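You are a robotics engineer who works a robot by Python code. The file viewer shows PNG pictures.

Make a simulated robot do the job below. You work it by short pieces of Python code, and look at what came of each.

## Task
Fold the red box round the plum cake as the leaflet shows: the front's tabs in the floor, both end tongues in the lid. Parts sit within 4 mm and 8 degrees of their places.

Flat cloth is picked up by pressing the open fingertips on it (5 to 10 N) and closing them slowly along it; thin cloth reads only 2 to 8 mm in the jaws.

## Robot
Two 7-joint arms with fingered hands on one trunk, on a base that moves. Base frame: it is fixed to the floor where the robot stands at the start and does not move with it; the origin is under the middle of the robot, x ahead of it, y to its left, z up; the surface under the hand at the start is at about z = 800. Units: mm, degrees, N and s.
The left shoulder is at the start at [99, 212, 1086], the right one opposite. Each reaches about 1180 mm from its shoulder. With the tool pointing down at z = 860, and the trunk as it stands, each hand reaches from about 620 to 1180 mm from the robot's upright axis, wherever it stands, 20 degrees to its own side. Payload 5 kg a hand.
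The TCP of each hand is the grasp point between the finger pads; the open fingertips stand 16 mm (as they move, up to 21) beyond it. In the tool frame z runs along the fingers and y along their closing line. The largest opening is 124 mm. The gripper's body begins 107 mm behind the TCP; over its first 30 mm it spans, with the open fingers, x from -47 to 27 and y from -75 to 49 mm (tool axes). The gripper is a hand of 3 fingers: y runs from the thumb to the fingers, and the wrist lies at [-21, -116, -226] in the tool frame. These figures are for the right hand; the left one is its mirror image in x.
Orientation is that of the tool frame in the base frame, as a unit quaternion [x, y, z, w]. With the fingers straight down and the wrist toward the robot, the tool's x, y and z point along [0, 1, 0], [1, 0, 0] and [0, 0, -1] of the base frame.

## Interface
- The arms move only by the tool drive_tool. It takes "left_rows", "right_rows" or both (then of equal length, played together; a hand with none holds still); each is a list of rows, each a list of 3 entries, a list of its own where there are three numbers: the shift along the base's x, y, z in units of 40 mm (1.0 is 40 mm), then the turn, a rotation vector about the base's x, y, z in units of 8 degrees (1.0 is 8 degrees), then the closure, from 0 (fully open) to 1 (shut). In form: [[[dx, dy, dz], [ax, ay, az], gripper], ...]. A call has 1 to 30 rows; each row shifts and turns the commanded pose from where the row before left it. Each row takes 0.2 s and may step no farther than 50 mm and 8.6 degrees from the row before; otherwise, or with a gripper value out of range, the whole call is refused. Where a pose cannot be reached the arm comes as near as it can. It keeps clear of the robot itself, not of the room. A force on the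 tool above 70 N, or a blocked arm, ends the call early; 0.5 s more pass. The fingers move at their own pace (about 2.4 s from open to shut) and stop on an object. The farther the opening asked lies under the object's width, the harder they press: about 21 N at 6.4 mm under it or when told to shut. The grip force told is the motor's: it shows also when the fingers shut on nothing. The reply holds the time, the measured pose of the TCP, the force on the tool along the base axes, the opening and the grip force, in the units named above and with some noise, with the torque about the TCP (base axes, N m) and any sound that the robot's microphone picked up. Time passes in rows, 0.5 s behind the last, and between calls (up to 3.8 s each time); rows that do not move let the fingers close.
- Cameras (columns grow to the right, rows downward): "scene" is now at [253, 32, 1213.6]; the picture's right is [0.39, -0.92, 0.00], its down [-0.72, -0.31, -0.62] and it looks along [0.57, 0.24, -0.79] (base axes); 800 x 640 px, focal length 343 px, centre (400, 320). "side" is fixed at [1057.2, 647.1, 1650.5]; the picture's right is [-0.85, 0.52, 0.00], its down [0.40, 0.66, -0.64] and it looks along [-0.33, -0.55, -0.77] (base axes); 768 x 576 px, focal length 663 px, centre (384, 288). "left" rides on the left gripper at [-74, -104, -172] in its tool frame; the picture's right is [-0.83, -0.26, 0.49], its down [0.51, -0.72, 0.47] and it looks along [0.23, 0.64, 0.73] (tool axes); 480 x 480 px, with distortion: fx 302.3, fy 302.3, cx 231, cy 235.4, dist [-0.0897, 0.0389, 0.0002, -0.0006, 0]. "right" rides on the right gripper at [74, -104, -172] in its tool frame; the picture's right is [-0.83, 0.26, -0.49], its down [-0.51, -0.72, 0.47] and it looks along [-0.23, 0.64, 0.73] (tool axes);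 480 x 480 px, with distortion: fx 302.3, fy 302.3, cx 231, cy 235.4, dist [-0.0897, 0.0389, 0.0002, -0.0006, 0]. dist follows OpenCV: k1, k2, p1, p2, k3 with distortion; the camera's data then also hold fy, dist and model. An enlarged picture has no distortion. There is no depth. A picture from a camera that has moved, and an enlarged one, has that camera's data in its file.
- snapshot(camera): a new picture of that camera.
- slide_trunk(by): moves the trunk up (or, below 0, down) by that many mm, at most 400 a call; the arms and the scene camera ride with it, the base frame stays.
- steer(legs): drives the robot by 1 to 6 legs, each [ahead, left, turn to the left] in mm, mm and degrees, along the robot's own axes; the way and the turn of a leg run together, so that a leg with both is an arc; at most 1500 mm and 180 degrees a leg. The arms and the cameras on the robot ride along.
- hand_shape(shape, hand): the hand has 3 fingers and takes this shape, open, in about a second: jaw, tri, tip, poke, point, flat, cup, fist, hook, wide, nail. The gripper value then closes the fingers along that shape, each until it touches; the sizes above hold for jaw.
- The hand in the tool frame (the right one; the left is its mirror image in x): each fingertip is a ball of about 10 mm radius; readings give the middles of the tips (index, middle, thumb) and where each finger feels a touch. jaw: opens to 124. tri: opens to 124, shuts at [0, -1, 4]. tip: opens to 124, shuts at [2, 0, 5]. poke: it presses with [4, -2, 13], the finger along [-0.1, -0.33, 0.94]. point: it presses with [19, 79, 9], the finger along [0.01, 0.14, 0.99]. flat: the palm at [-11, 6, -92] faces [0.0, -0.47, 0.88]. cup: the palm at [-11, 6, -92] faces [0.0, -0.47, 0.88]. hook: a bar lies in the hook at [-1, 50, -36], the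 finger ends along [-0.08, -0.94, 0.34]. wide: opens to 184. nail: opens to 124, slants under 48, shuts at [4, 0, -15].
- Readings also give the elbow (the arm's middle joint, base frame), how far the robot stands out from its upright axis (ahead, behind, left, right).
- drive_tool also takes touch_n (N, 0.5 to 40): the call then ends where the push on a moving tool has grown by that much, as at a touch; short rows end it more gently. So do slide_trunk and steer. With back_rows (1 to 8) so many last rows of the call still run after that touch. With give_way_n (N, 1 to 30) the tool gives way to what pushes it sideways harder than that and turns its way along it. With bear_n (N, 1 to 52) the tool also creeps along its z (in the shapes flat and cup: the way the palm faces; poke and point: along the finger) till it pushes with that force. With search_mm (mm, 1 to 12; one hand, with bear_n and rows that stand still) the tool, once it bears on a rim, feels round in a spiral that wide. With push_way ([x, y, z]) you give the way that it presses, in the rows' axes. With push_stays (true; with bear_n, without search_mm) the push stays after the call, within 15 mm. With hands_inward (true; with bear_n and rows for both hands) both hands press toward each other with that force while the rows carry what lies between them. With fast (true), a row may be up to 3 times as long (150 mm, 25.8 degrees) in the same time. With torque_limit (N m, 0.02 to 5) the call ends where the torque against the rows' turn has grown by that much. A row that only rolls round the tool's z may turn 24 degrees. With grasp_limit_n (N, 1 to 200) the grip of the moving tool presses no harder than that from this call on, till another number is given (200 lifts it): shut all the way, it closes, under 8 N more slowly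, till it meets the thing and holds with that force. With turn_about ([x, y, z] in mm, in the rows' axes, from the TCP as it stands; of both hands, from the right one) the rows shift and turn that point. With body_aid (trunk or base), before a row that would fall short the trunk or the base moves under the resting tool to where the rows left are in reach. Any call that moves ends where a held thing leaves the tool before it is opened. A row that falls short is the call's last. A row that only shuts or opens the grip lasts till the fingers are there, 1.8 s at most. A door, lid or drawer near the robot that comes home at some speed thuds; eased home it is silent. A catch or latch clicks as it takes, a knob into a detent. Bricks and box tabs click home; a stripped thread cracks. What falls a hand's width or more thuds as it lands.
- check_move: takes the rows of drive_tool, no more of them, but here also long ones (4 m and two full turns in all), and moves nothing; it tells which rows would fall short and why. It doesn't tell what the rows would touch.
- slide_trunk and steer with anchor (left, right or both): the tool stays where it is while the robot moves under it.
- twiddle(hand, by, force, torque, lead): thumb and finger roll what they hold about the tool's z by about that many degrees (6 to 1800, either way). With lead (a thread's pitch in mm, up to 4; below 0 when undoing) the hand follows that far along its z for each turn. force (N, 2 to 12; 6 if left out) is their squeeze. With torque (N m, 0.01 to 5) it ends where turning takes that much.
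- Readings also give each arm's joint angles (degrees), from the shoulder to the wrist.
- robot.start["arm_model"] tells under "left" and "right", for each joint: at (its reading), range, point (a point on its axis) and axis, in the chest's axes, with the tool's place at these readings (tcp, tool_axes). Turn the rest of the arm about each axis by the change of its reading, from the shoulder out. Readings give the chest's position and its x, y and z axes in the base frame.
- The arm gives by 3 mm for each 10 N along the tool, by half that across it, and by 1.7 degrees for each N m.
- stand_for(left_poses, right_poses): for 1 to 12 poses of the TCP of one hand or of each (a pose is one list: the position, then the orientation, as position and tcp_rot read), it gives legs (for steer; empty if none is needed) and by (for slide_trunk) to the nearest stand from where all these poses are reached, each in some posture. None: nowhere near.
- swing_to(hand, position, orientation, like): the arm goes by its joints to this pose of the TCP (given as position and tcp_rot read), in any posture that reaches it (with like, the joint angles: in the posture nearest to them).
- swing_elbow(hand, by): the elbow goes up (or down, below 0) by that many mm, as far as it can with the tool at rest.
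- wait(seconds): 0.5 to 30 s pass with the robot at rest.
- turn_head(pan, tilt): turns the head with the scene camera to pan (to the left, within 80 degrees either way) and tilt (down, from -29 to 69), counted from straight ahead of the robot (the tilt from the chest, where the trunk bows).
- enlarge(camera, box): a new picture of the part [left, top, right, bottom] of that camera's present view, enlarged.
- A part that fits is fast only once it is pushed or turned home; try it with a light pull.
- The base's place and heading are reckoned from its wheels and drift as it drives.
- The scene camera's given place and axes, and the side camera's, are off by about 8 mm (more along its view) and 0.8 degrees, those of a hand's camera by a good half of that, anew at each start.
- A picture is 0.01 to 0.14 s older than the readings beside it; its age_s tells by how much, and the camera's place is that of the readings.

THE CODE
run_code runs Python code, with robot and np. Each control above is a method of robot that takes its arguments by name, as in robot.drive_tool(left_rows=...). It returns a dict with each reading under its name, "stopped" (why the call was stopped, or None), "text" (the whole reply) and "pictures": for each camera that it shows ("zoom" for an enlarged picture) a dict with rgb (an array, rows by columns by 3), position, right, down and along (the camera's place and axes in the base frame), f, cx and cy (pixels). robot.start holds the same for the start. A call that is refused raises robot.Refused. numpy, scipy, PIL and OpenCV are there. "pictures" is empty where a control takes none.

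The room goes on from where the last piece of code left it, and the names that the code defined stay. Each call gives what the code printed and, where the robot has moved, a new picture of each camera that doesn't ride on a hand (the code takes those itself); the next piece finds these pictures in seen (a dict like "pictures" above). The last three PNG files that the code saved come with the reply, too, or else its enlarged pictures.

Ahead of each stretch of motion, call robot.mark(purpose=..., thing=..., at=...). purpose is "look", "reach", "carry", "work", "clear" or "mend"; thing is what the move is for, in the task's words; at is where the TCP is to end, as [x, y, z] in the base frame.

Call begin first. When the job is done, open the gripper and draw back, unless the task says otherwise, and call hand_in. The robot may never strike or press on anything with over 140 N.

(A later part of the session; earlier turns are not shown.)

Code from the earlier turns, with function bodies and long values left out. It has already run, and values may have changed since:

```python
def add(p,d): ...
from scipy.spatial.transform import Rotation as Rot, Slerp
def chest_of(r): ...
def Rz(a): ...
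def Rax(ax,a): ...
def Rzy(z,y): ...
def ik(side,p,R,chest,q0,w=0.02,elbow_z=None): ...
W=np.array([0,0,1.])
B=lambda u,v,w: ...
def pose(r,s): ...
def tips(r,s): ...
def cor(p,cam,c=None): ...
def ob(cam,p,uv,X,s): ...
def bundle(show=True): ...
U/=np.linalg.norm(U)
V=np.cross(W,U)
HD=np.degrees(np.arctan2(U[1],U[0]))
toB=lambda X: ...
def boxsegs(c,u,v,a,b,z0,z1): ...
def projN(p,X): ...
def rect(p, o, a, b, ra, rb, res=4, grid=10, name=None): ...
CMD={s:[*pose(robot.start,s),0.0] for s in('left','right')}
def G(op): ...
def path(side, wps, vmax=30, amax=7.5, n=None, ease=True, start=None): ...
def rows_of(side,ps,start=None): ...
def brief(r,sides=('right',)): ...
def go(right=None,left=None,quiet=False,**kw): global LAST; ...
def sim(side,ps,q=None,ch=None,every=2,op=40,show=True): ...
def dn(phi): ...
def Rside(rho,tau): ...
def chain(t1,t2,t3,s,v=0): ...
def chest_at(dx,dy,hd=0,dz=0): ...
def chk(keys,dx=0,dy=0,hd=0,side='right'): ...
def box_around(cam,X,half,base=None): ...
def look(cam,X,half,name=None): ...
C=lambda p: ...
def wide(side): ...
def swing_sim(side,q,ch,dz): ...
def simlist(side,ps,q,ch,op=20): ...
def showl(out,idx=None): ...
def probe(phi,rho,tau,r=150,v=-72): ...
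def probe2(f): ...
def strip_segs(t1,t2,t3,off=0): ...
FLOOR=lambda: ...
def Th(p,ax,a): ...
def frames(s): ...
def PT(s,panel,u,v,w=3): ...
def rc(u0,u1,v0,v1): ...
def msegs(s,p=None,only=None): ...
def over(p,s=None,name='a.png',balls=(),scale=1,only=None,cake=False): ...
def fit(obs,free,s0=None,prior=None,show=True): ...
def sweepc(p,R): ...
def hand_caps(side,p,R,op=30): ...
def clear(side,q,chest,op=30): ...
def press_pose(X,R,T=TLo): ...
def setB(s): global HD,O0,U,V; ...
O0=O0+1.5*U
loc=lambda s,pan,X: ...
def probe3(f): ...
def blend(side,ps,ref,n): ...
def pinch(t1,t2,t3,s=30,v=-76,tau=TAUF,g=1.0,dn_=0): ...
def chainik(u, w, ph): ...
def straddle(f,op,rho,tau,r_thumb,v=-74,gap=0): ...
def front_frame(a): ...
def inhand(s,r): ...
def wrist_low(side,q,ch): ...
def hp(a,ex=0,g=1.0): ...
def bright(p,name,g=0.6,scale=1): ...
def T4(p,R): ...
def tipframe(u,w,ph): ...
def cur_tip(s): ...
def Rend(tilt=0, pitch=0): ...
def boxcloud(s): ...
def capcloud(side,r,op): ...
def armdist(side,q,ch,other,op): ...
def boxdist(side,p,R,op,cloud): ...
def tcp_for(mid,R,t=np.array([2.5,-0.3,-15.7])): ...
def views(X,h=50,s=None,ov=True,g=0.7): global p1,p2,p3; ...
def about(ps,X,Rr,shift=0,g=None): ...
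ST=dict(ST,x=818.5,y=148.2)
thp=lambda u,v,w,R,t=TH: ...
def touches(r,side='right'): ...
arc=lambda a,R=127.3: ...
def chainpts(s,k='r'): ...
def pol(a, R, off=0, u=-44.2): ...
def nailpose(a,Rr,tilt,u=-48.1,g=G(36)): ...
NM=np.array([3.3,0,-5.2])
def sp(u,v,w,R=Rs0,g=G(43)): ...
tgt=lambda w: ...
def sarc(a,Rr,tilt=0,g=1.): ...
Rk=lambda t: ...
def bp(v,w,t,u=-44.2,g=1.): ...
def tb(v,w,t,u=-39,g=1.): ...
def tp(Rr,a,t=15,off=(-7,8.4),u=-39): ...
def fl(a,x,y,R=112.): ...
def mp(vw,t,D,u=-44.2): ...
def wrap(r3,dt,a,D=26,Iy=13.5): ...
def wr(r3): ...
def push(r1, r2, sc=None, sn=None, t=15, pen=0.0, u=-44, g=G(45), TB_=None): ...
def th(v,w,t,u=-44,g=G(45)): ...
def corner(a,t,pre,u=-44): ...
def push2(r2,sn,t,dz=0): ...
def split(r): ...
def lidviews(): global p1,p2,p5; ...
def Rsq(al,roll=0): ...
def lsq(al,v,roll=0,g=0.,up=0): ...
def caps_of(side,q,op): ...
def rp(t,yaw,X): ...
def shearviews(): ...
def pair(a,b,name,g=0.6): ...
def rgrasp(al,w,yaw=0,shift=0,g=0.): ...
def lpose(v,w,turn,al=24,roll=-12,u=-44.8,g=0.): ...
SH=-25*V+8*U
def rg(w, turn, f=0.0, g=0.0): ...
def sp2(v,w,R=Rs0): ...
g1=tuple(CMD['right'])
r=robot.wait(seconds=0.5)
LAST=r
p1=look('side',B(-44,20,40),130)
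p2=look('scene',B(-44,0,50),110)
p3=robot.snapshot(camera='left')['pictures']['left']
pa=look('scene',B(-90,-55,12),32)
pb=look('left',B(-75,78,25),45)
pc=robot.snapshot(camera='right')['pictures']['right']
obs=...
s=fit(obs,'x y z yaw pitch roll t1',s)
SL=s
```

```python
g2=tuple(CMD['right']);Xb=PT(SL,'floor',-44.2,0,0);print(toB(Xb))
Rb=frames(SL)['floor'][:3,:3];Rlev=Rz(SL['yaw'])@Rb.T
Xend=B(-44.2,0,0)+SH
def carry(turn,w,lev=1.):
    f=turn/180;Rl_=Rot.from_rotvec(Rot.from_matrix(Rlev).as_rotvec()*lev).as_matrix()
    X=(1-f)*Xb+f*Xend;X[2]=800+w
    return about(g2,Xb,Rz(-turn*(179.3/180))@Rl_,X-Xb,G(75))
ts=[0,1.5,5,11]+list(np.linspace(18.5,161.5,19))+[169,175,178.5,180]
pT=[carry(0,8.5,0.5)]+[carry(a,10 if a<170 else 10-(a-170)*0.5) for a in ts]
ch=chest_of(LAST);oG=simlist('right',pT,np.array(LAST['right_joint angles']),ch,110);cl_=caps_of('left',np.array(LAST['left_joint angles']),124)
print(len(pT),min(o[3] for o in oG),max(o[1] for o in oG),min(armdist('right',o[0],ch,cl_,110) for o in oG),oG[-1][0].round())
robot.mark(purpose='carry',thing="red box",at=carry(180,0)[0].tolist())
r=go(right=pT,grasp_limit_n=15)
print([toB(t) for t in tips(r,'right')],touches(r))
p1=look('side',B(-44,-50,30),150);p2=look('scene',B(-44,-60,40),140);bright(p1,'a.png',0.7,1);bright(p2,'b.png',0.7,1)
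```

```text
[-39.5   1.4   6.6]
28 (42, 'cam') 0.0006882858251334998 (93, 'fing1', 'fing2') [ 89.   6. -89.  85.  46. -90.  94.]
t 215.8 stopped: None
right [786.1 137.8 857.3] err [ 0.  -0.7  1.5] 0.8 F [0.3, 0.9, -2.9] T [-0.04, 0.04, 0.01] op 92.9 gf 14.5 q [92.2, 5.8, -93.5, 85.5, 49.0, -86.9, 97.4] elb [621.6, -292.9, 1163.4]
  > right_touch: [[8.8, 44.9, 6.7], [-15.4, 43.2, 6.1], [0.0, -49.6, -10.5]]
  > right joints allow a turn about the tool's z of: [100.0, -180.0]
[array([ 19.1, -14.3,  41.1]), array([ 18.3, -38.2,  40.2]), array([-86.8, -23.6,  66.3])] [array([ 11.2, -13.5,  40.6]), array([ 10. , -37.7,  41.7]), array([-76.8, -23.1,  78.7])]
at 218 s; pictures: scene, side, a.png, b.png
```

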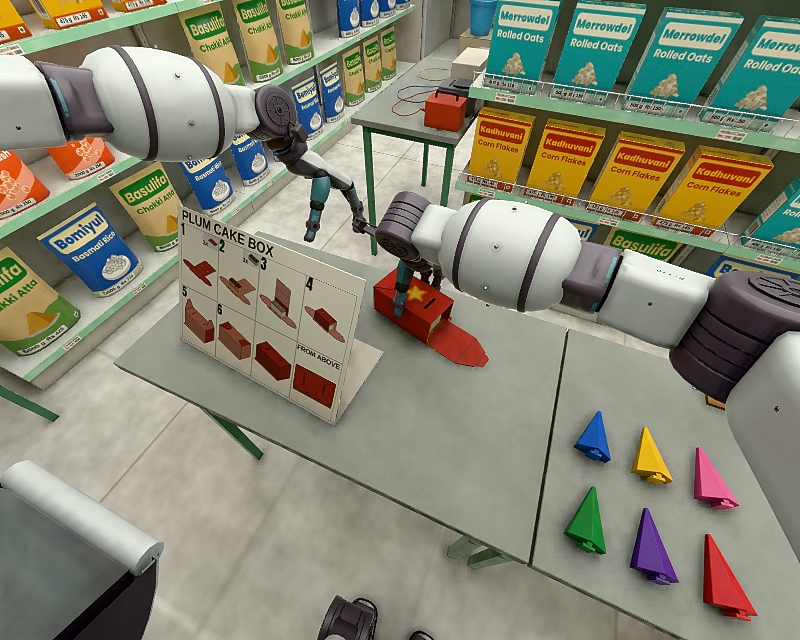

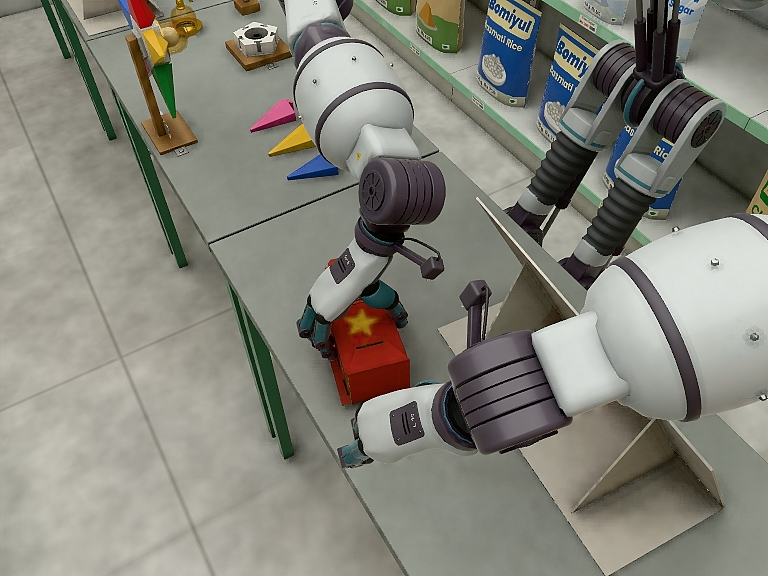

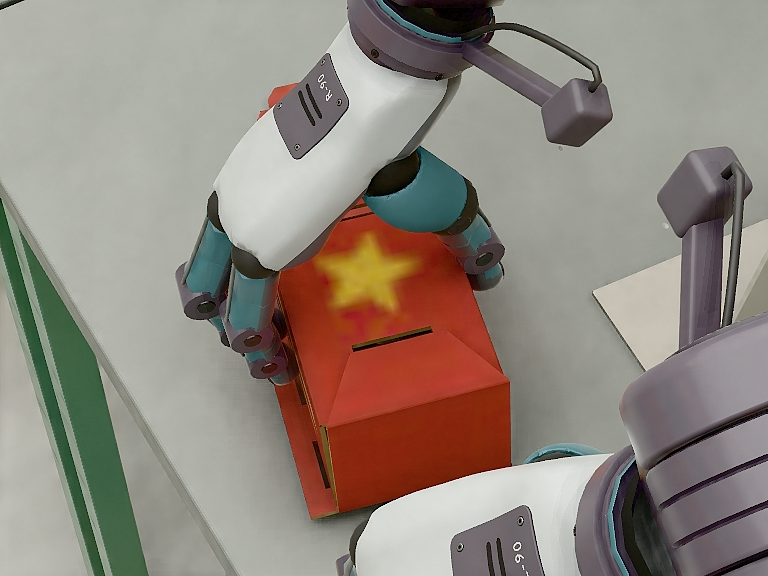

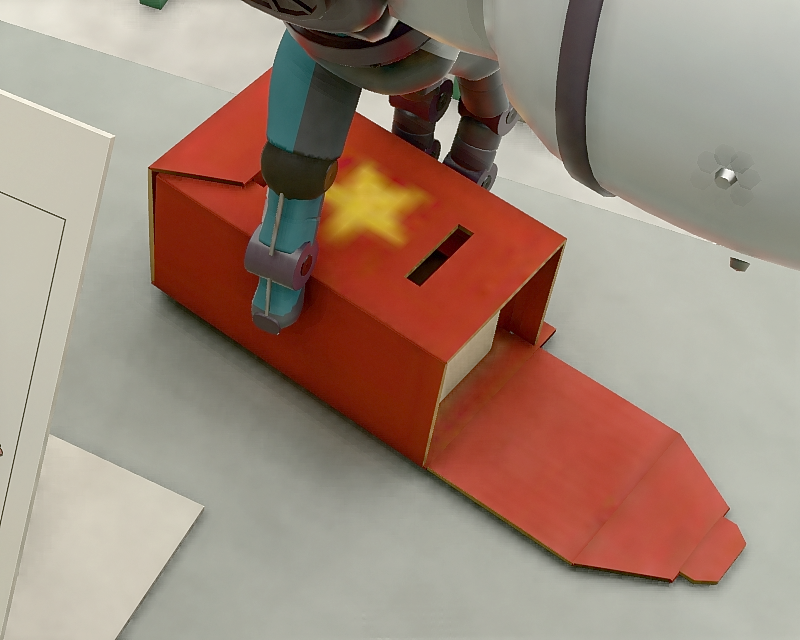

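```python
obs=[(p2,(426,466),'floor',(0,80,0)),(p2,(555,329),'floor',(-102.6,80,3)),(p2,(444,362),'lid',(72,78,0)),(p2,(565,239),'lid',(160,78,0)),(p2,(149,168),'endr',(0,-155,0)),(p2,(151,283),'endr',(0,-80,0)),(p2,(575,563),'endl',(0,155,3)),(p2,(680,433),'endl',(-88.2,155,3)),(p2,(729,510),'flapl',(-68,192,3)),(p2,(405,278),'lid',(95.8,38,0)),(p2,(473,233),'lid',(135.8,46.3,0)),
(p1,(311,517),'floor',(-102.6,-80,3)),(p1,(510,381),'endr',(0,-155,0)),(p1,(328,428),'endr',(-88.2,-155,0)),(p1,(430,327),'lid',(95.8,-38,0)),(p1,(352,345),'lid',(135.8,-38,0))]
X0_=Xend+Rz(165)@np.array([44.2,0,0])
s=fit(obs,'x y z yaw pitch roll t1 l1',dict(ST,x=X0_[0],y=X0_[1],z=805,yaw=165));s['t2']=180-s['t1']
s=fit(obs,'x y z yaw pitch roll t1 l1',s);SL=s
print([toB(PT(s,'floor',u,v,0)).round(1) for u in (0,-102.6) for v in(-80,80)],toB(PT(s,'tonguel',-44,207,0)))
```

```text
{'x': 739.4, 'y': 151.4, 'z': 806.2, 'yaw': 164.5, 'pitch': 1.9, 'roll': -1.9, 't1': 91.6, 'l1': 0.5} res [1, 5, 2, 0, 3, -1, 1, -1, -1, 2, -1, -1, -3, 0, -1, 1, 0, -2, -2, -1, 1, 0, 0, 0, 0, 1, -1, 1, 2, -3, -1, -1]
{'x': 739.4, 'y': 151.3, 'z': 806.4, 'yaw': 164.5, 'pitch': 2.0, 'roll': -1.8, 't1': 91.4, 'l1': 0.1} res [1, 4, 2, 0, 3, -1, 1, 0, -1, 2, -1, -1, -3, 0, -1, 1, 0, -2, -2, -1, 1, 1, 0, 0, 0, 1, -1, 1, 2, -3, -1, 0]
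[array([-78.9,  58.1,   9. ]), array([ -80.1, -101.8,    3.9]), array([23.6, 57.5,  5.4]), array([  22.4, -102.4,    0.4])] [ -37.  -229.    -1.3]
at 218 s; pictures: none, as the robot has not moved
```

```python
g2=tuple(CMD['right']);Xb=PT(SL,'floor',-44.2,0,0);Rb=frames(SL)['floor'][:3,:3];Rlev=Rz(SL['yaw'])@Rb.T;h=Xb[2]-800;print(h)
def low(f,d): return about(g2,Xb,Rot.from_rotvec(Rot.from_matrix(Rlev).as_rotvec()*f).as_matrix(),-d*W)
ps=[low(0.4,1),low(0.8,2.8),low(1,h),low(1,h+1.3),low(1,h+1.3),low(1,h+1.3)]
robot.mark(purpose='carry',thing="red box",at=ps[-1][0].tolist())
r=go(right=ps);print(r['right_mean force'])
if r['right_mean force'][2]<-1.2:
    r=go(right=[low(1,h+2.8)]*3);print(r['right_mean force'])
c=tuple(CMD['right'])
robot.mark(purpose='clear',thing="red box",at=c[0].tolist())
r=go(right=[(c[0],c[1],0.)]*3)
print([toB(t) for t in tips(r,'right')])
p1=look('side',B(-44,-50,30),150);p2=look('scene',B(-44,-60,40),140);bright(p1,'a.png',0.7,1);bright(p2,'b.png',0.7,1)
```

```text
4.914076279671235
t 219.4 stopped: None
right [784.8 139.7 852. ] err [-0.  -0.8  2.4] 0.5 F [-0.1, 0.3, -0.7] T [-0.02, 0.01, 0.02] op 92.5 gf 15.1 q [92.4, 4.4, -94.7, 84.6, 48.0, -88.5, 97.6] elb [621.9, -282.5, 1162.6]
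  > left_mean force: [0.11, 0.24, 0.19]
  > right_mean force: [-0.22, 1.15, -1.81]
  > right_touch: [[9.3, 45.4, 5.3], [-16.1, 44.6, 5.3], [-0.1, -51.3, -12.6]]
  > right joints allow a turn about the tool's z of: [100.0, -180.0]
[-0.22, 1.15, -1.81]
t 220.3 stopped: None
right [785.  139.6 851.7] err [ 0.2 -0.9  3.6] 0.5 F [-0.2, 0.2, 2.6] T [0.0, -0.02, -0.01] op 92.2 gf 14.8 q [92.3, 4.4, -94.7, 84.5, 47.9, -88.4, 97.6] elb [620.7, -281.7, 1162.7]
  > left_mean force: [0.19, 0.26, -0.54]
  > right_mean force: [0.09, 0.44, 1.55]
  > right_touch: [[9.8, 44.4, 5.7], [-16.0, 44.2, 6.5], [-1.0, -51.0, -12.0]]
  > right joints allow a turn about the tool's z of: [100.0, -180.0]
[0.09, 0.44, 1.55]
t 223.1 stopped: None
right [784.9 139.6 852. ] err [ 0.1 -0.9  3.9] 0.4 F [-0.5, -0.2, 0.2] T [0.01, 0.0, 0.0] op 117.8 gf 0.1 q [92.3, 4.4, -94.6, 84.6, 47.9, -88.5, 97.6] elb [620.7, -281.7, 1162.7]
  > left_mean force: [0.15, 0.04, 0.21]
  > right_mean force: [-0.17, -0.06, -0.35]
  > right joints allow a turn about the tool's z of: [100.0, -180.0]
[array([ 34.2, -11. ,  33.2]), array([ 36. , -36.4,  34.3]), array([-104.3,  -21.2,   64.1])]
at 225 s; pictures: scene, side, a.png, b.png
```

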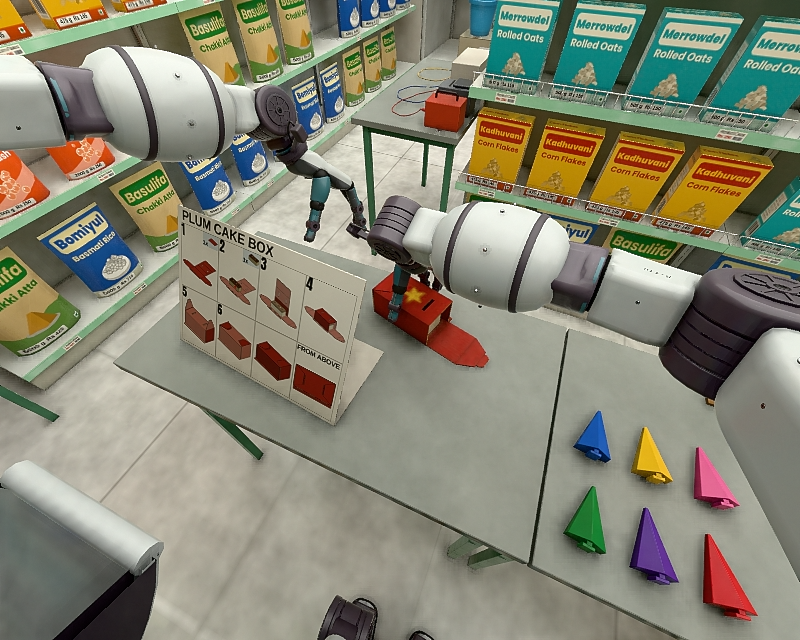

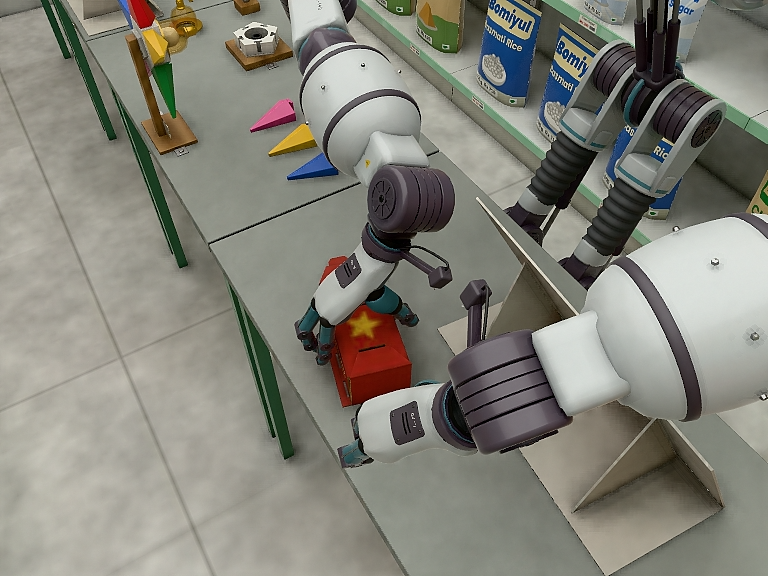

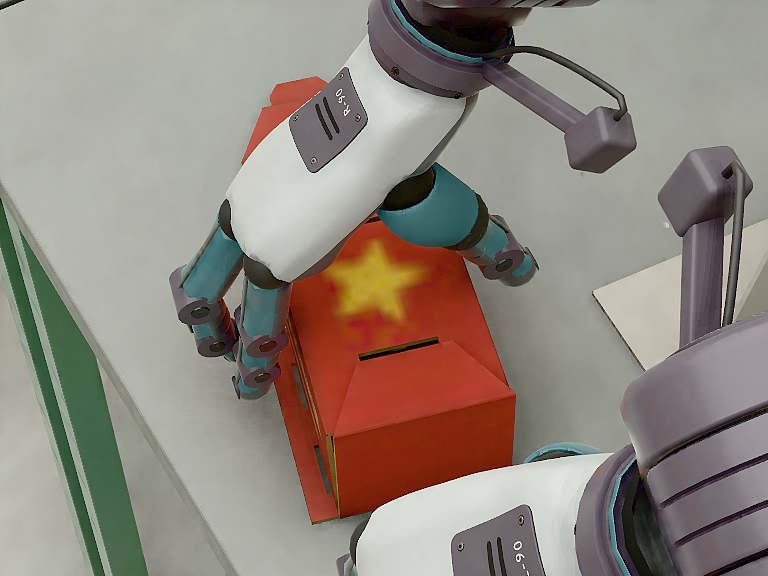

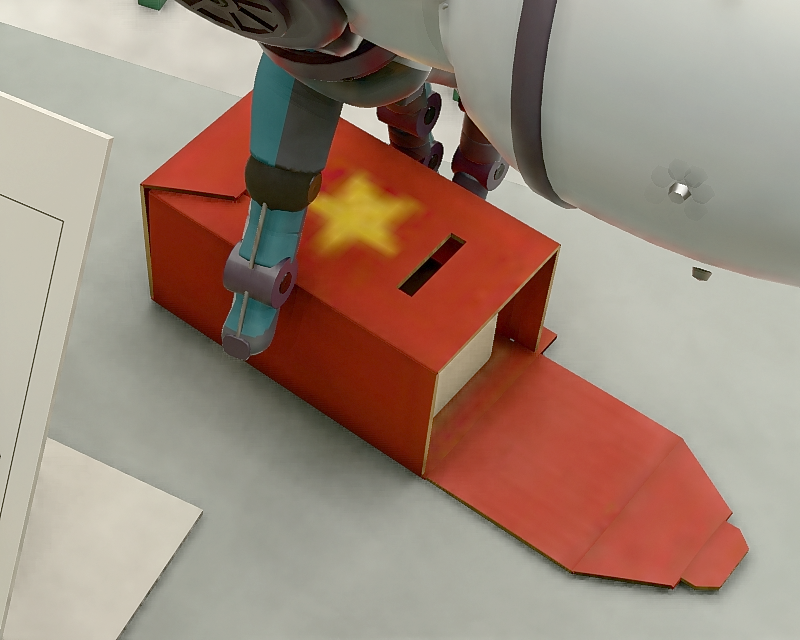

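```python
pa=look('scene',PT(SL,'floor',-50,78,30),55);bright(pa,'a.png',0.6,1)
obs=[(p2,(423,477),'floor',(0,80,0)),(p2,(556,333),'floor',(-102.6,80,3)),(p2,(437,374),'lid',(72,78,0)),(p2,(559,244),'lid',(160,78,0)),(p2,(141,185),'endr',(0,-155,0)),(p2,(150,299),'endr',(0,-80,0)),(p2,(574,571),'endl',(0,155,3)),(p2,(682,438),'endl',(-88.2,155,3)),(p2,(731,513),'flapl',(-68,192,3)),(p2,(399,289),'lid',(95.8,38,0)),(p2,(467,242),'lid',(135.8,46.3,0)),(p2,(675,584),'flapl',(-20.5,192,3)),
(p1,(313,522),'floor',(-102.6,-80,3)),(p1,(515,394),'endr',(0,-155,0)),(p1,(333,437),'endr',(-88.2,-155,0)),(p1,(437,337),'lid',(95.8,-38,0)),(p1,(358,354),'lid',(135.8,-38,0)),(p1,(276,86),'tonguel',(-56.2,207.3,3)),(p1,(319,76),'tonguel',(-32.2,207.3,3))]
s=fit(obs,'x y yaw t1 r1',dict(SL,z=800,pitch=0,roll=0,l1=0));s['t2']=180-s['t1']
s=fit(obs,'x y yaw t1 t2 r1',s);s['r2']=180-s['r1'];ST=s
def setB(s):
    global O0,U,V,HD
    HD=s['yaw']-180;U=Rz(HD)[:,0];V=Rz(HD)[:,1];O0=np.array([s['x'],s['y'],800.])+88.2*U
setB(ST);print(O0,HD,toB(PT(ST,'tonguel',-44.2,207.3,0)))
over(pa,ST,'b.png',cake=True)
```

```text
{'x': 739.1, 'y': 151.2, 'yaw': 164.2, 't1': 91.6, 'r1': 89.9} res [3, 3, 2, 0, 1, -3, 1, 1, 0, 2, 0, -3, -3, 0, 0, 0, 0, -1, -4, -1, -1, 0, -2, 3, -2, 0, 1, 0, 1, 0, 1, -2, -1, -1, -1, 1, -4, 2]
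{'x': 739.1, 'y': 151.2, 'yaw': 164.2, 't1': 91.6, 't2': 88.5, 'r1': 89.9} res [3, 3, 2, 0, 1, -3, 1, 1, 0, 2, 0, -3, -3, 0, 0, 0, 0, -1, -4, -1, -1, 0, -2, 3, -2, 0, 1, 0, 1, 0, 1, -2, 0, -1, -1, 1, -4, 2]
[824.  127.2 800. ] -15.785955648925608 [ -44.  -207.3    0. ]
at 227 s; pictures: a.png, b.png
```

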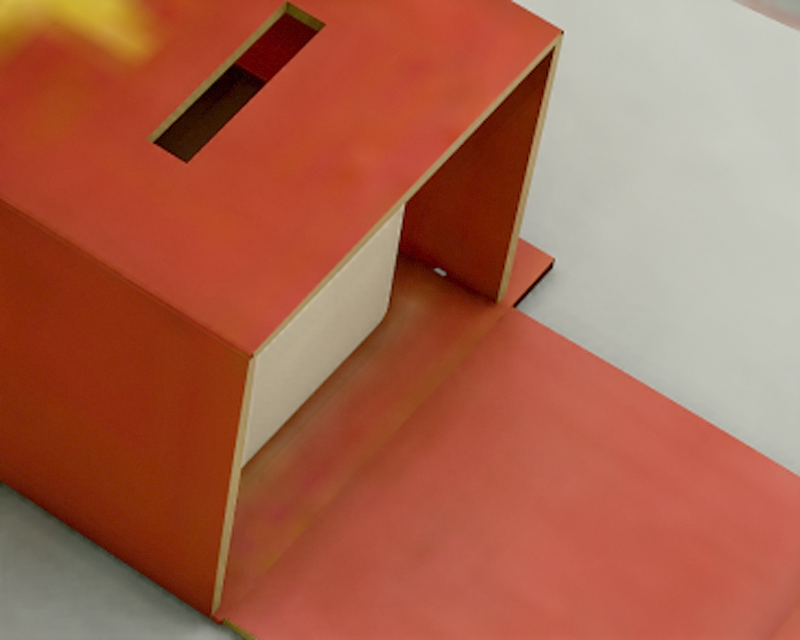

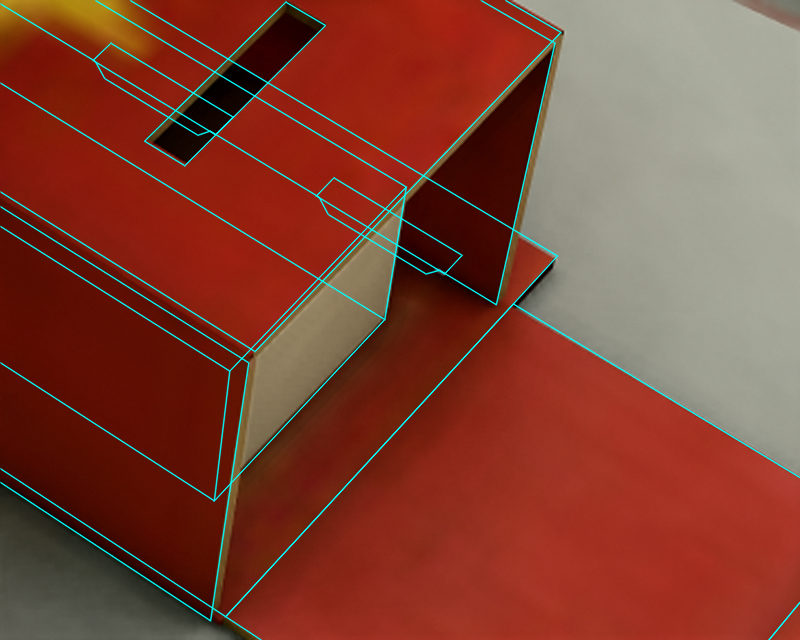

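```python
ch=chest_of(LAST);ql=np.array(LAST['left_joint angles']);qr=np.array(LAST['right_joint angles'])
pl,Rl=pose(LAST,'left');pr,Rr=pose(LAST,'right');CMD['right'][0]=pr-1*W;CMD['left'][0]=pl
TLm=np.array(LAST['left_fingertips'][1]);print(LAST['left_fingertips'])
def lhold(w,v=67,al=34,roll=-16):
    R=Rsq(al,roll);return (B(-44,v,w+10)-R@TLm,R,0.)
Rs0=Rzy(-W,U)
Rs3=Rax(V,-1.5)@Rz(-2)@Rs0     # mirror of the pinch that worked
Rh=Slerp([0,1],Rot.from_matrix([CMD['right'][1],Rs3]))
t0=toB(pr)
pR=path('right',[(B(t0[0],-100,t0[2]+2),Rh(0.15).as_matrix(),0.),(B(-44,-165,48),Rh(0.7).as_matrix(),0.),(B(-44.2,-197,35),Rs3,0.)],n=10)
pL=path('left',[lhold(115,110,28,-18),lhold(92)],n=10)
oL=simlist('left',pL,ql,ch,124);oR=simlist('right',pR,qr,ch,124)
for i in range(len(pL)): print(i,oL[i][0].round().astype(int),oL[i][2].round(),oL[i][3],'|',oR[i][0].round().astype(int),oR[i][2].round(),oR[i][3],armdist('right',oR[i][0],ch,caps_of('left',oL[i][0],124),124),[toB(pR[i][0]+pR[i][1]@np.array(t)).round().tolist() for t in LAST['right_fingertips']][1:])
qh,e=ik('left',*lhold(77.7)[:2],ch,oL[-1][0],w=0.01);print(clear('left',qh,ch,124)[0],[toB(lhold(77.7)[0]+lhold(77.7)[1]@np.array(t)).round().tolist() for t in LAST['left_fingertips']])
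TB=np.array([2.3,-32.3,-15.8])
q2=np.array([87,20,-86,92,71,-44,-3.]);pe=push(90,90,sn=28,t=5);q2,e=ik('right',pe[0],pe[1],ch,q2,w=0.01);print(armdist('right',q2,ch,caps_of('left',qh,124),45))
pe=(pol(68,116)-Rs3@NM,Rs3);q2,e=ik('right',pe[0],pe[1],ch,oR[-1][0],w=0.01);print(q2.round(),armdist('right',q2,ch,caps_of('left',qh,124),30),clear('right',q2,ch,30)[0])
```

```text
[[-8.3, 71.4, 4.3], [16.0, 72.4, 4.9], [0.2, -72.6, 2.0]]
0 [ 115   63 -113   84  116  -55   -3] [ 409.  556. 1320.] (81, 'bulge') | [ 92   6 -95  86  48 -89  98] [ 621. -292. 1163.] (36, 'wrist') (117, 'cam', 'thumb1') [[28.0, -26.0, 34.0], [-112.0, -12.0, 64.0]]
1 [ 116   64 -114   87  115  -56    0] [ 404.  559. 1323.] (84, 'bulge') | [ 92   8 -95  89  47 -89  99] [ 620. -310. 1164.] (37, 'wrist') (122, 'cam', 'thumb1') [[28.0, -43.0, 36.0], [-112.0, -29.0, 64.0]]
2 [ 117   64 -114   90  113  -56    2] [ 400.  561. 1326.] (87, 'bulge') | [ 92  10 -95  92  47 -90 100] [ 619. -331. 1165.] (42, 'wrist') (127, 'cam', 'thumb1') [[29.0, -65.0, 37.0], [-112.0, -50.0, 65.0]]
3 [ 118   65 -115   92  112  -57    5] [ 398.  562. 1330.] (90, 'bulge') | [ 92  13 -96  96  46 -90 101] [ 616. -355. 1166.] (51, 'wrist') (134, 'cam', 'thumb1') [[28.0, -89.0, 38.0], [-112.0, -74.0, 64.0]]
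4 [ 119   64 -116   95  110  -58    8] [ 400.  561. 1333.] (87, 'thumb1') | [ 92  16 -96  99  45 -90 101] [ 611. -380. 1167.] (66, 'wrist') (141, 'cam', 'thumb1') [[28.0, -114.0, 38.0], [-113.0, -99.0, 64.0]]
5 [ 119   64 -116   97  109  -58   10] [ 405.  557. 1335.] (79, 'thumb2') | [ 92  19 -97 104  42 -91 104] [ 605. -404. 1167.] (66, 'cam') (149, 'cam', 'thumb1') [[28.0, -141.0, 41.0], [-115.0, -124.0, 59.0]]
6 [ 120   62 -117   98  109  -59   13] [ 415.  552. 1338.] (67, 'thumb2') | [ 92  22 -99 108  38 -91 107] [ 598. -425. 1166.] (71, 'cam') (155, 'cam', 'thumb2') [[27.0, -165.0, 41.0], [-116.0, -148.0, 53.0]]
7 [ 120   60 -117   98  108  -60   15] [ 429.  542. 1340.] (59, 'thumb2') | [  92   24 -100  111   35  -92  109] [ 592. -443. 1164.] (81, 'cam') (159, 'cam', 'thumb2') [[26.0, -187.0, 40.0], [-117.0, -167.0, 47.0]]
8 [ 119   58 -118   98  108  -61   16] [ 442.  533. 1340.] (56, 'thumb2') | [  91   26 -101  112   32  -92  111] [ 585. -456. 1162.] (77, 'thumb1') (161, 'cam', 'thumb2') [[26.0, -203.0, 37.0], [-117.0, -183.0, 38.0]]
9 [ 119   57 -118   97  108  -61   17] [ 452.  526. 1340.] (55, 'thumb2') | [  91   27 -102  114   30  -92  112] [ 581. -464. 1159.] (69, 'thumb1') (162, 'cam', 'thumb2') [[26.0, -215.0, 32.0], [-117.0, -194.0, 31.0]]
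{'stand': (52, 'thumb2'), 'lant': (603, 'fing1'), 'pyr': (451, 'fing2'), 'table': (160, 'palm')} [[-44.0, 44.0, 95.0], [-44.0, 67.0, 88.0], [-163.0, 75.0, 172.0]]
(0, 'fing1', 'fing2')
[ 95.  19. -97. 110.  36. -97. 110.] (92, 'cam', 'cam') {'stand': (38, 'cam'), 'lant': (196, 'elbow'), 'pyr': (256, 'bulge'), 'table': (138, 'thumb1')}
at 227 s; pictures: none, as the robot has not moved
```

```python
def lhold(w,v=71,al=34,roll=-16,u=-21):
    R=Rsq(al,roll);return (B(u,v,w+10)-R@TLm,R,0.)
pL=path('left',[lhold(112,115,28,-18,-15),lhold(86)],n=10)
qh,e=ik('left',*lhold(77.7)[:2],ch,oL[-1][0],w=0.01)
pe=push(90,90,sn=28,t=5);q2,e=ik('right',pe[0],pe[1],ch,np.array([87,20,-86,92,71,-44,-3.]),w=0.01);print(armdist('right',q2,ch,caps_of('left',qh,124),45),armdist('right',q2,ch,caps_of('left',qh,124),22),clear('left',qh,ch,124)[0])
robot.mark(purpose='reach',thing="red box's left end tongue",at=pR[-1][0].tolist())
r=go(right=pR,left=pL)
print([toB(t) for t in tips(r,'left')],clear('left',np.array(r['left_joint angles']),chest_of(r),124)[0])
r=robot.hand_shape(shape='nail',hand='right');LAST=r;brief(r);print([toB(t) for t in tips(r,'right')])
p1=look('side',B(-44,-60,30),160);p2=look('scene',B(-44,-60,40),150);over(p1,ST,'a.png');over(p2,ST,'b.png')
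```

```text
(9, 'fing1', 'fing2') (14, 'fing1', 'fing2') {'stand': (74, 'thumb2'), 'lant': (600, 'fing1'), 'pyr': (454, 'fing2'), 'table': (160, 'palm')}
t 230.2 stopped: None
right [728.1 -49.8 835.5] err [0.2 0.5 0.5] 0.2 F [-1.0, -0.5, -0.3] T [-0.05, -0.01, -0.02] op 117.8 gf 0.0 q [90.7, 26.8, -102.1, 113.6, 29.4, -92.3, 111.9] elb [577.3, -461.6, 1160.2]
left [767.4 215.9 942.4] err [ 0.3  2.  -0.8] 0.1 F [-0.3, -0.2, 0.3] T [0.0, -0.02, -0.01] op 118.1 gf 0.1 q [117.7, 54.2, -117.6, 93.0, 109.4, -60.8, 14.9] elb [471.2, 515.0, 1338.9]
  > left joints allow a turn about the tool's z of: [110.0, -150.0]
  > right joints allow a turn about the tool's z of: [70.0, -90.0]
[array([-21.8,  50. , 102.9]), array([-21.3,  73.1,  95.2]), array([-139.9,   80.8,  179.8])] {'stand': (76, 'thumb2'), 'lant': (602, 'fing1'), 'pyr': (457, 'fing2'), 'table': (167, 'palm')}
t 231.4 stopped: None
right [728.1 -49.9 834.9] err [ 0.2  0.4 -0.1] 0.6 F [-0.4, 0.3, 0.6] T [-0.01, -0.02, -0.04] op 112.4 gf 0.1 q [90.6, 27.0, -102.2, 113.8, 28.8, -92.3, 112.1] elb [581.8, -464.0, 1160.2]
[array([  22.6, -198. ,   32.2]), array([ -50.6, -209.6,   87. ]), array([-116.6, -193.2,   30.1])]
at 233 s; pictures: scene, side, a.png, b.png
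```

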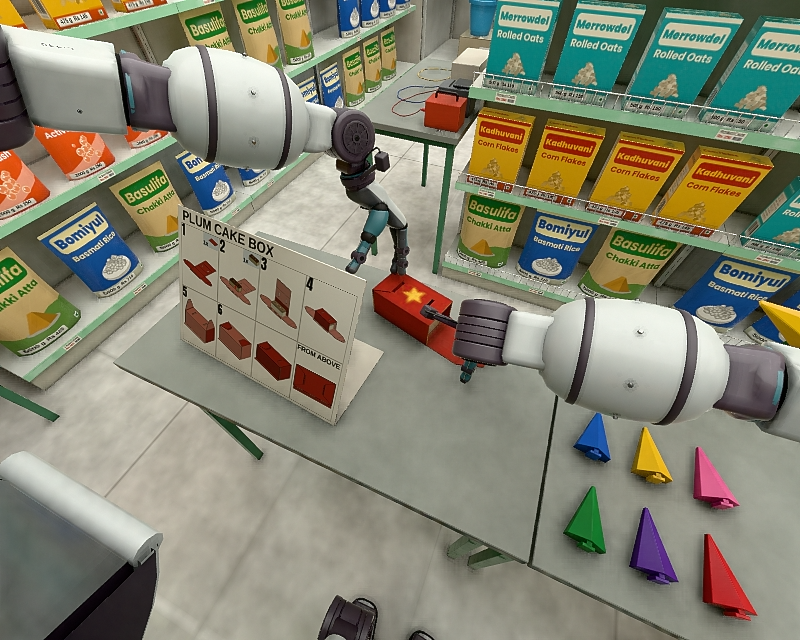

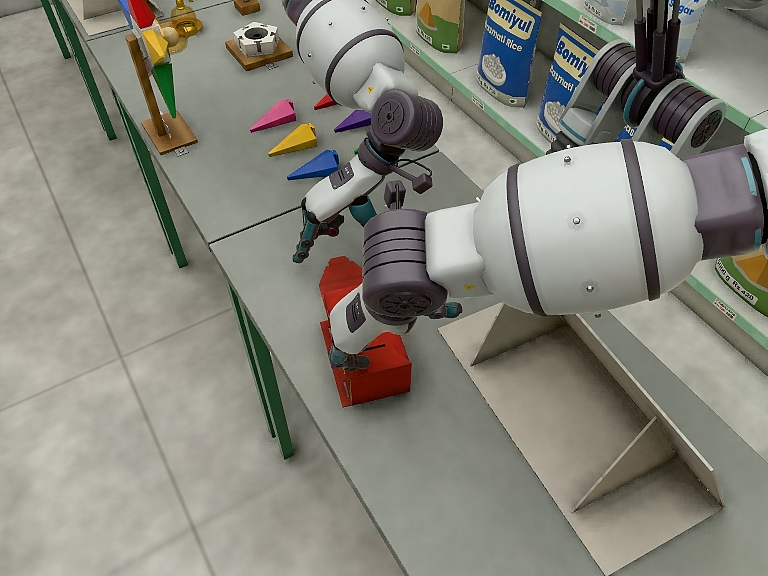

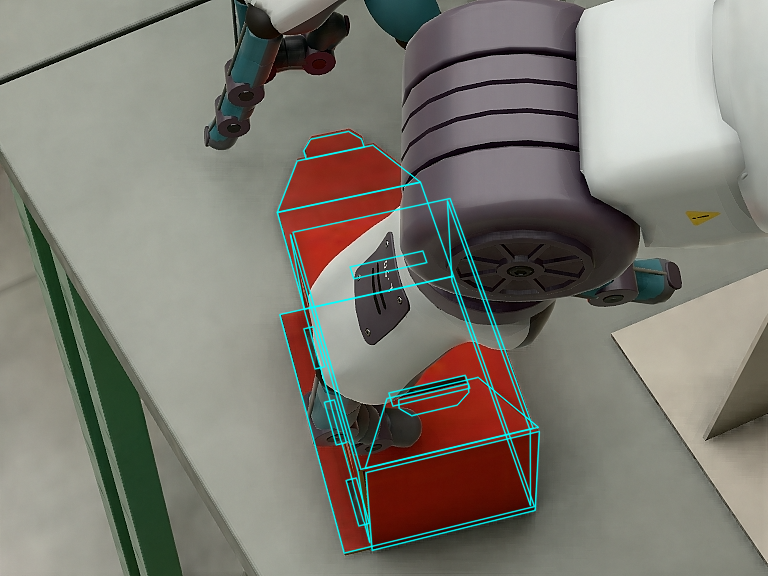

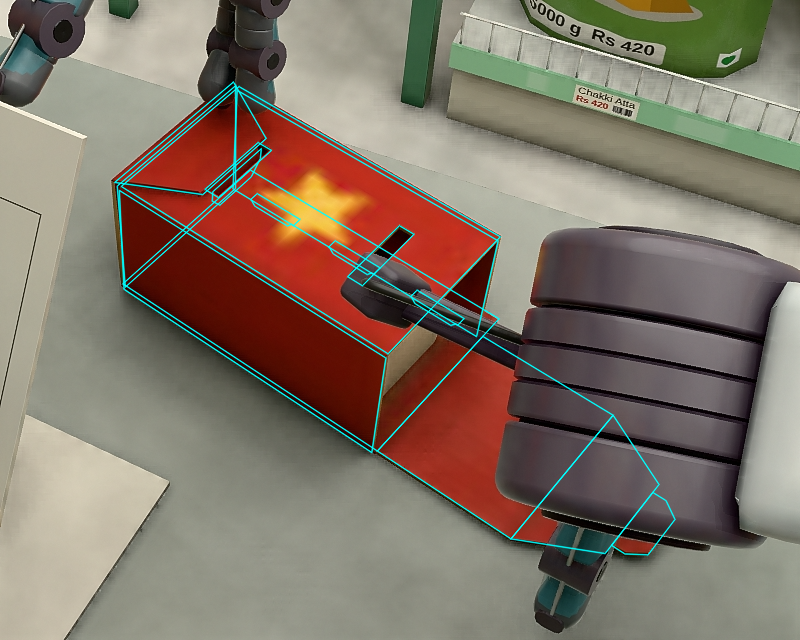

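```python
cl=tuple(CMD['left']);p=(cl[0]-3*V-6*W,cl[1],0.)
BM=np.array([3.2,-0.3,-15.3])
tgt=lambda w,u=-42.7,v=-201.2:(B(u,v,w)-Rs3@BM,Rs3,G(43))
cr=tuple(CMD['right']);CMD['right'][0]=pose(LAST,'right')[0]
pR=[((1-f)*CMD['right'][0]+f*tgt(17)[0],Rs3,G(43)) for f in (0.03,0.12,0.25,0.42,0.6,0.77,0.9,0.98,1,1)]
pL=[((1-f)*cl[0]+f*p[0],cl[1],0.) for f in (0.1,0.3,0.55,0.8,0.95,1)]
robot.mark(purpose='reach',thing="red box's left end tongue",at=tgt(12)[0].tolist())
r=go(right=pR,left=pL)
print([toB(t) for t in tips(r,'right')],[toB(t) for t in tips(r,'left')])
robot.mark(purpose='work',thing="red box (hold it down)",at=(p[0]-2*W).tolist())
r=go(left=[p]*5,bear_n=15,push_way=[0,0,-1],push_stays=True)
print([toB(t) for t in tips(r,'left')],touches(r,'left'))
views(B(-44,-198,8),45,ov=True)
```

```text
t 236.4 stopped: None
right [730.7 -58.2 801.8] err [ 2.8 -0.2  0.1] 0.6 F [-0.5, -0.8, 0.4] T [0.02, 0.02, 0.0] op 43.9 gf 0.1 q [88.8, 27.2, -103.8, 111.6, 26.3, -89.7, 112.6] elb [575.0, -471.1, 1144.7]
left [768.1 211.8 937.5] err [1.8 0.8 0.3] 0.2 F [-0.6, -0.3, 1.2] T [0.02, -0.06, 0.01] op 118.1 gf 0.0 q [117.3, 53.9, -117.4, 93.1, 109.0, -60.3, 15.2] elb [470.4, 512.1, 1334.5]
  > left_touch: [-, [20.6, 74.7, 16.3], -]
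  > left joints allow a turn about the tool's z of: [110.0, -150.0]
  > right joints allow a turn about the tool's z of: [70.0, -90.0]
[array([  -7.9, -201.6,   17. ]), array([ -45.4, -217.1,   57.8]), array([ -72.6, -199. ,   17.5])] [array([-19.9,  46.3,  98.1]), array([-19.3,  69.4,  90.5]), array([-138.2,   77. ,  174.7])]
t 238.1 stopped: None
left [770.1 212.9 933.3] err [ 3.8  1.9 -3.9] 1.8 F [1.0, -0.3, 15.7] T [-0.18, -0.8, -0.06] op 116.6 gf 0.2 q [116.7, 54.3, -117.1, 93.4, 108.1, -58.9, 15.0] elb [467.0, 514.3, 1331.0]
  > left_mean force: [1.29, -0.62, 9.88]
  > left_still pressing with: 15
  > left_touch: [-, [19.3, 70.3, 15.5], -]
  > right_mean force: [-0.22, 0.13, -0.16]
  > left joints allow a turn about the tool's z of: [110.0, -150.0]
[array([-17.2,  47.8,  95.6]), array([-20.6,  69.9,  90.3]), array([-137.6,   78.8,  168.7])] [array([-23.8,  71.9,  79.5])]
at 241 s; pictures: scene, side, a.png, b.png, c.png
```

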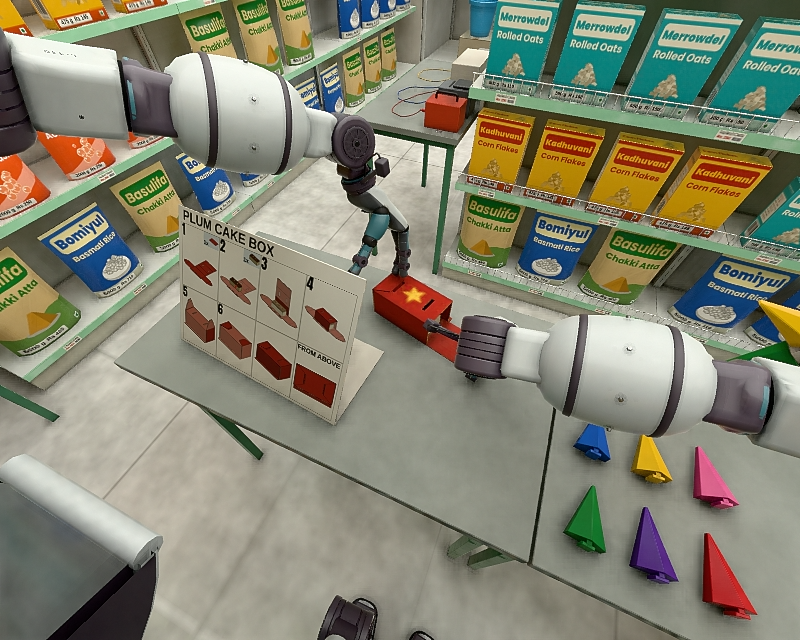

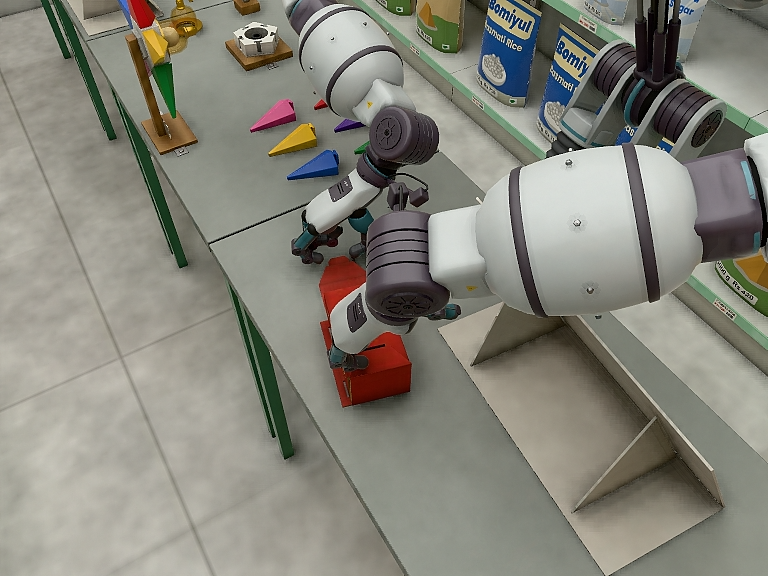

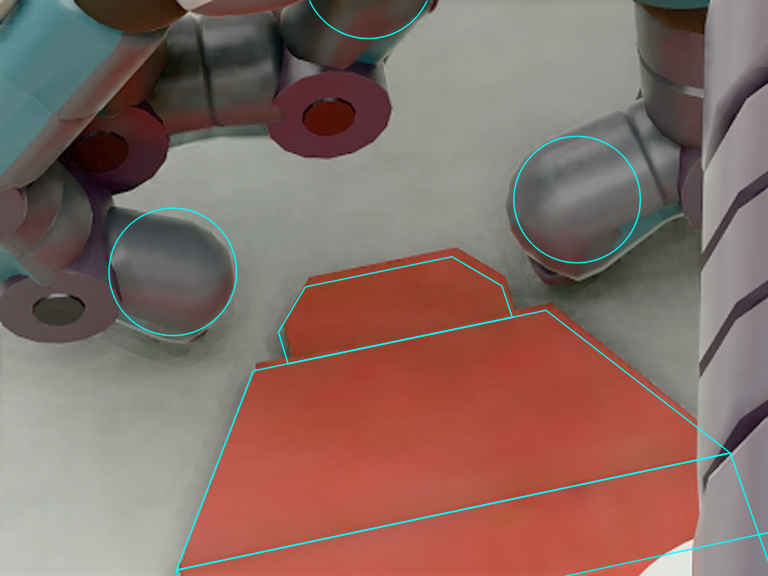

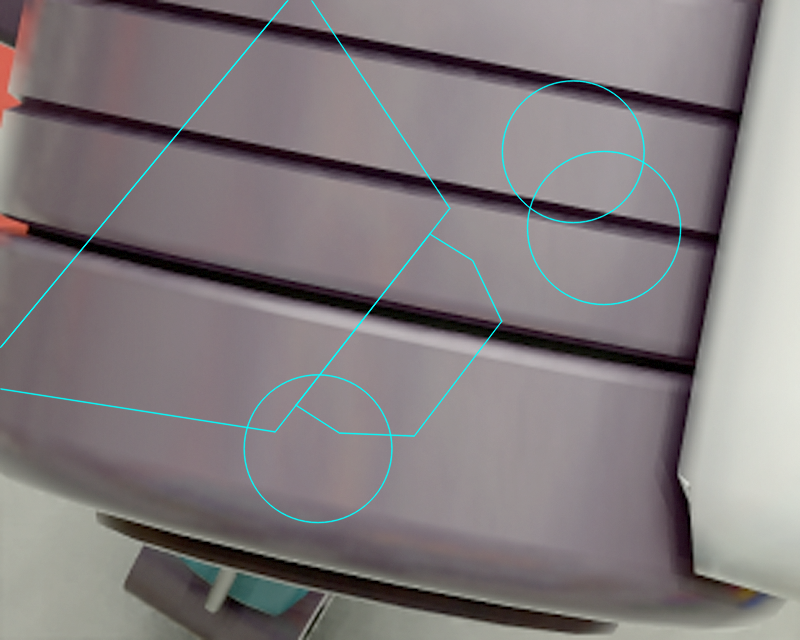

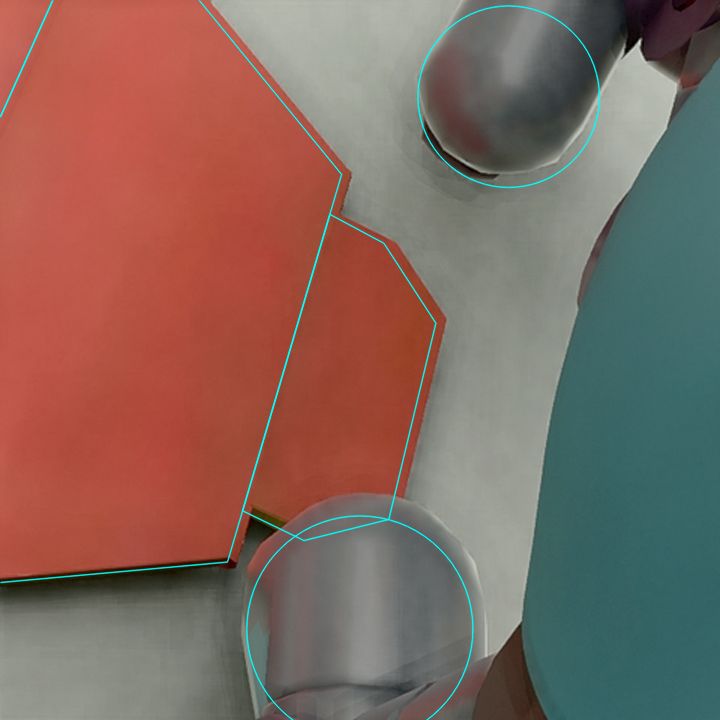

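```python
ST['x']-=V[0];ST['y']-=V[1];setB(ST)
t=tips(LAST,'right');mid=t[[0,2]].mean(0);c=tuple(CMD['right'])
def adj(w,f=1): return about(c,mid,Rz(2.3*f),f*(B(-42.9,-201.2,0)-mid)*np.array([1,1,0])+(800+w-mid[2])*W)
robot.mark(purpose='reach',thing="red box's left end tongue",at=adj(11.5)[0].tolist())
r=go(right=[adj(16.5,0.6),adj(15),adj(13.5)],quiet=True)
print([toB(t) for t in tips(r,'right')])
r=go(right=[adj(13.5)]*6,bear_n=3.5)
print([toB(t) for t in tips(r,'right')],touches(r))
p1=look('side',B(-44,-198,8),45);p3=look('right',B(-44,-198,8),36);bright(p1,'a.png',0.7,1);bright(p3,'c.png',0.7,1.5)
```

```text
[array([  -8.7, -200. ,   11.1]), array([ -45.4, -216.8,   52.1]), array([ -73.5, -200.1,   11.8])]
t 244.6 stopped: None
right [729.8 -57.5 794.9] err [ 1.8  1.  -2.8] 0.5 F [-0.1, 1.1, 4.6] T [0.0, 0.1, 0.02] op 43.0 gf 0.0 q [88.5, 27.6, -104.2, 111.1, 25.6, -87.5, 110.8] elb [573.4, -471.5, 1141.1]
  > left_mean force: [-5.79, 2.27, 15.18]
  > left_still pressing with: 15
  > left_touch: [-, [21.2, 74.4, 15.3], -]
  > right_mean force: [0.42, 0.5, 2.8]
  > right_touch: [[8.2, 27.6, -3.9], -, [2.8, -32.0, -5.4]]
  > right joints allow a turn about the tool's z of: [70.0, -90.0]
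[array([  -9.3, -199.5,   10.5]), array([ -45.8, -215.9,   50.9]), array([ -72.1, -199.2,   10.2])] [array([ -13. , -194.1,   -0.3]), array([ -72.5, -199.8,   -0.7])]
at 246 s; pictures: scene, side, a.png, c.png
```

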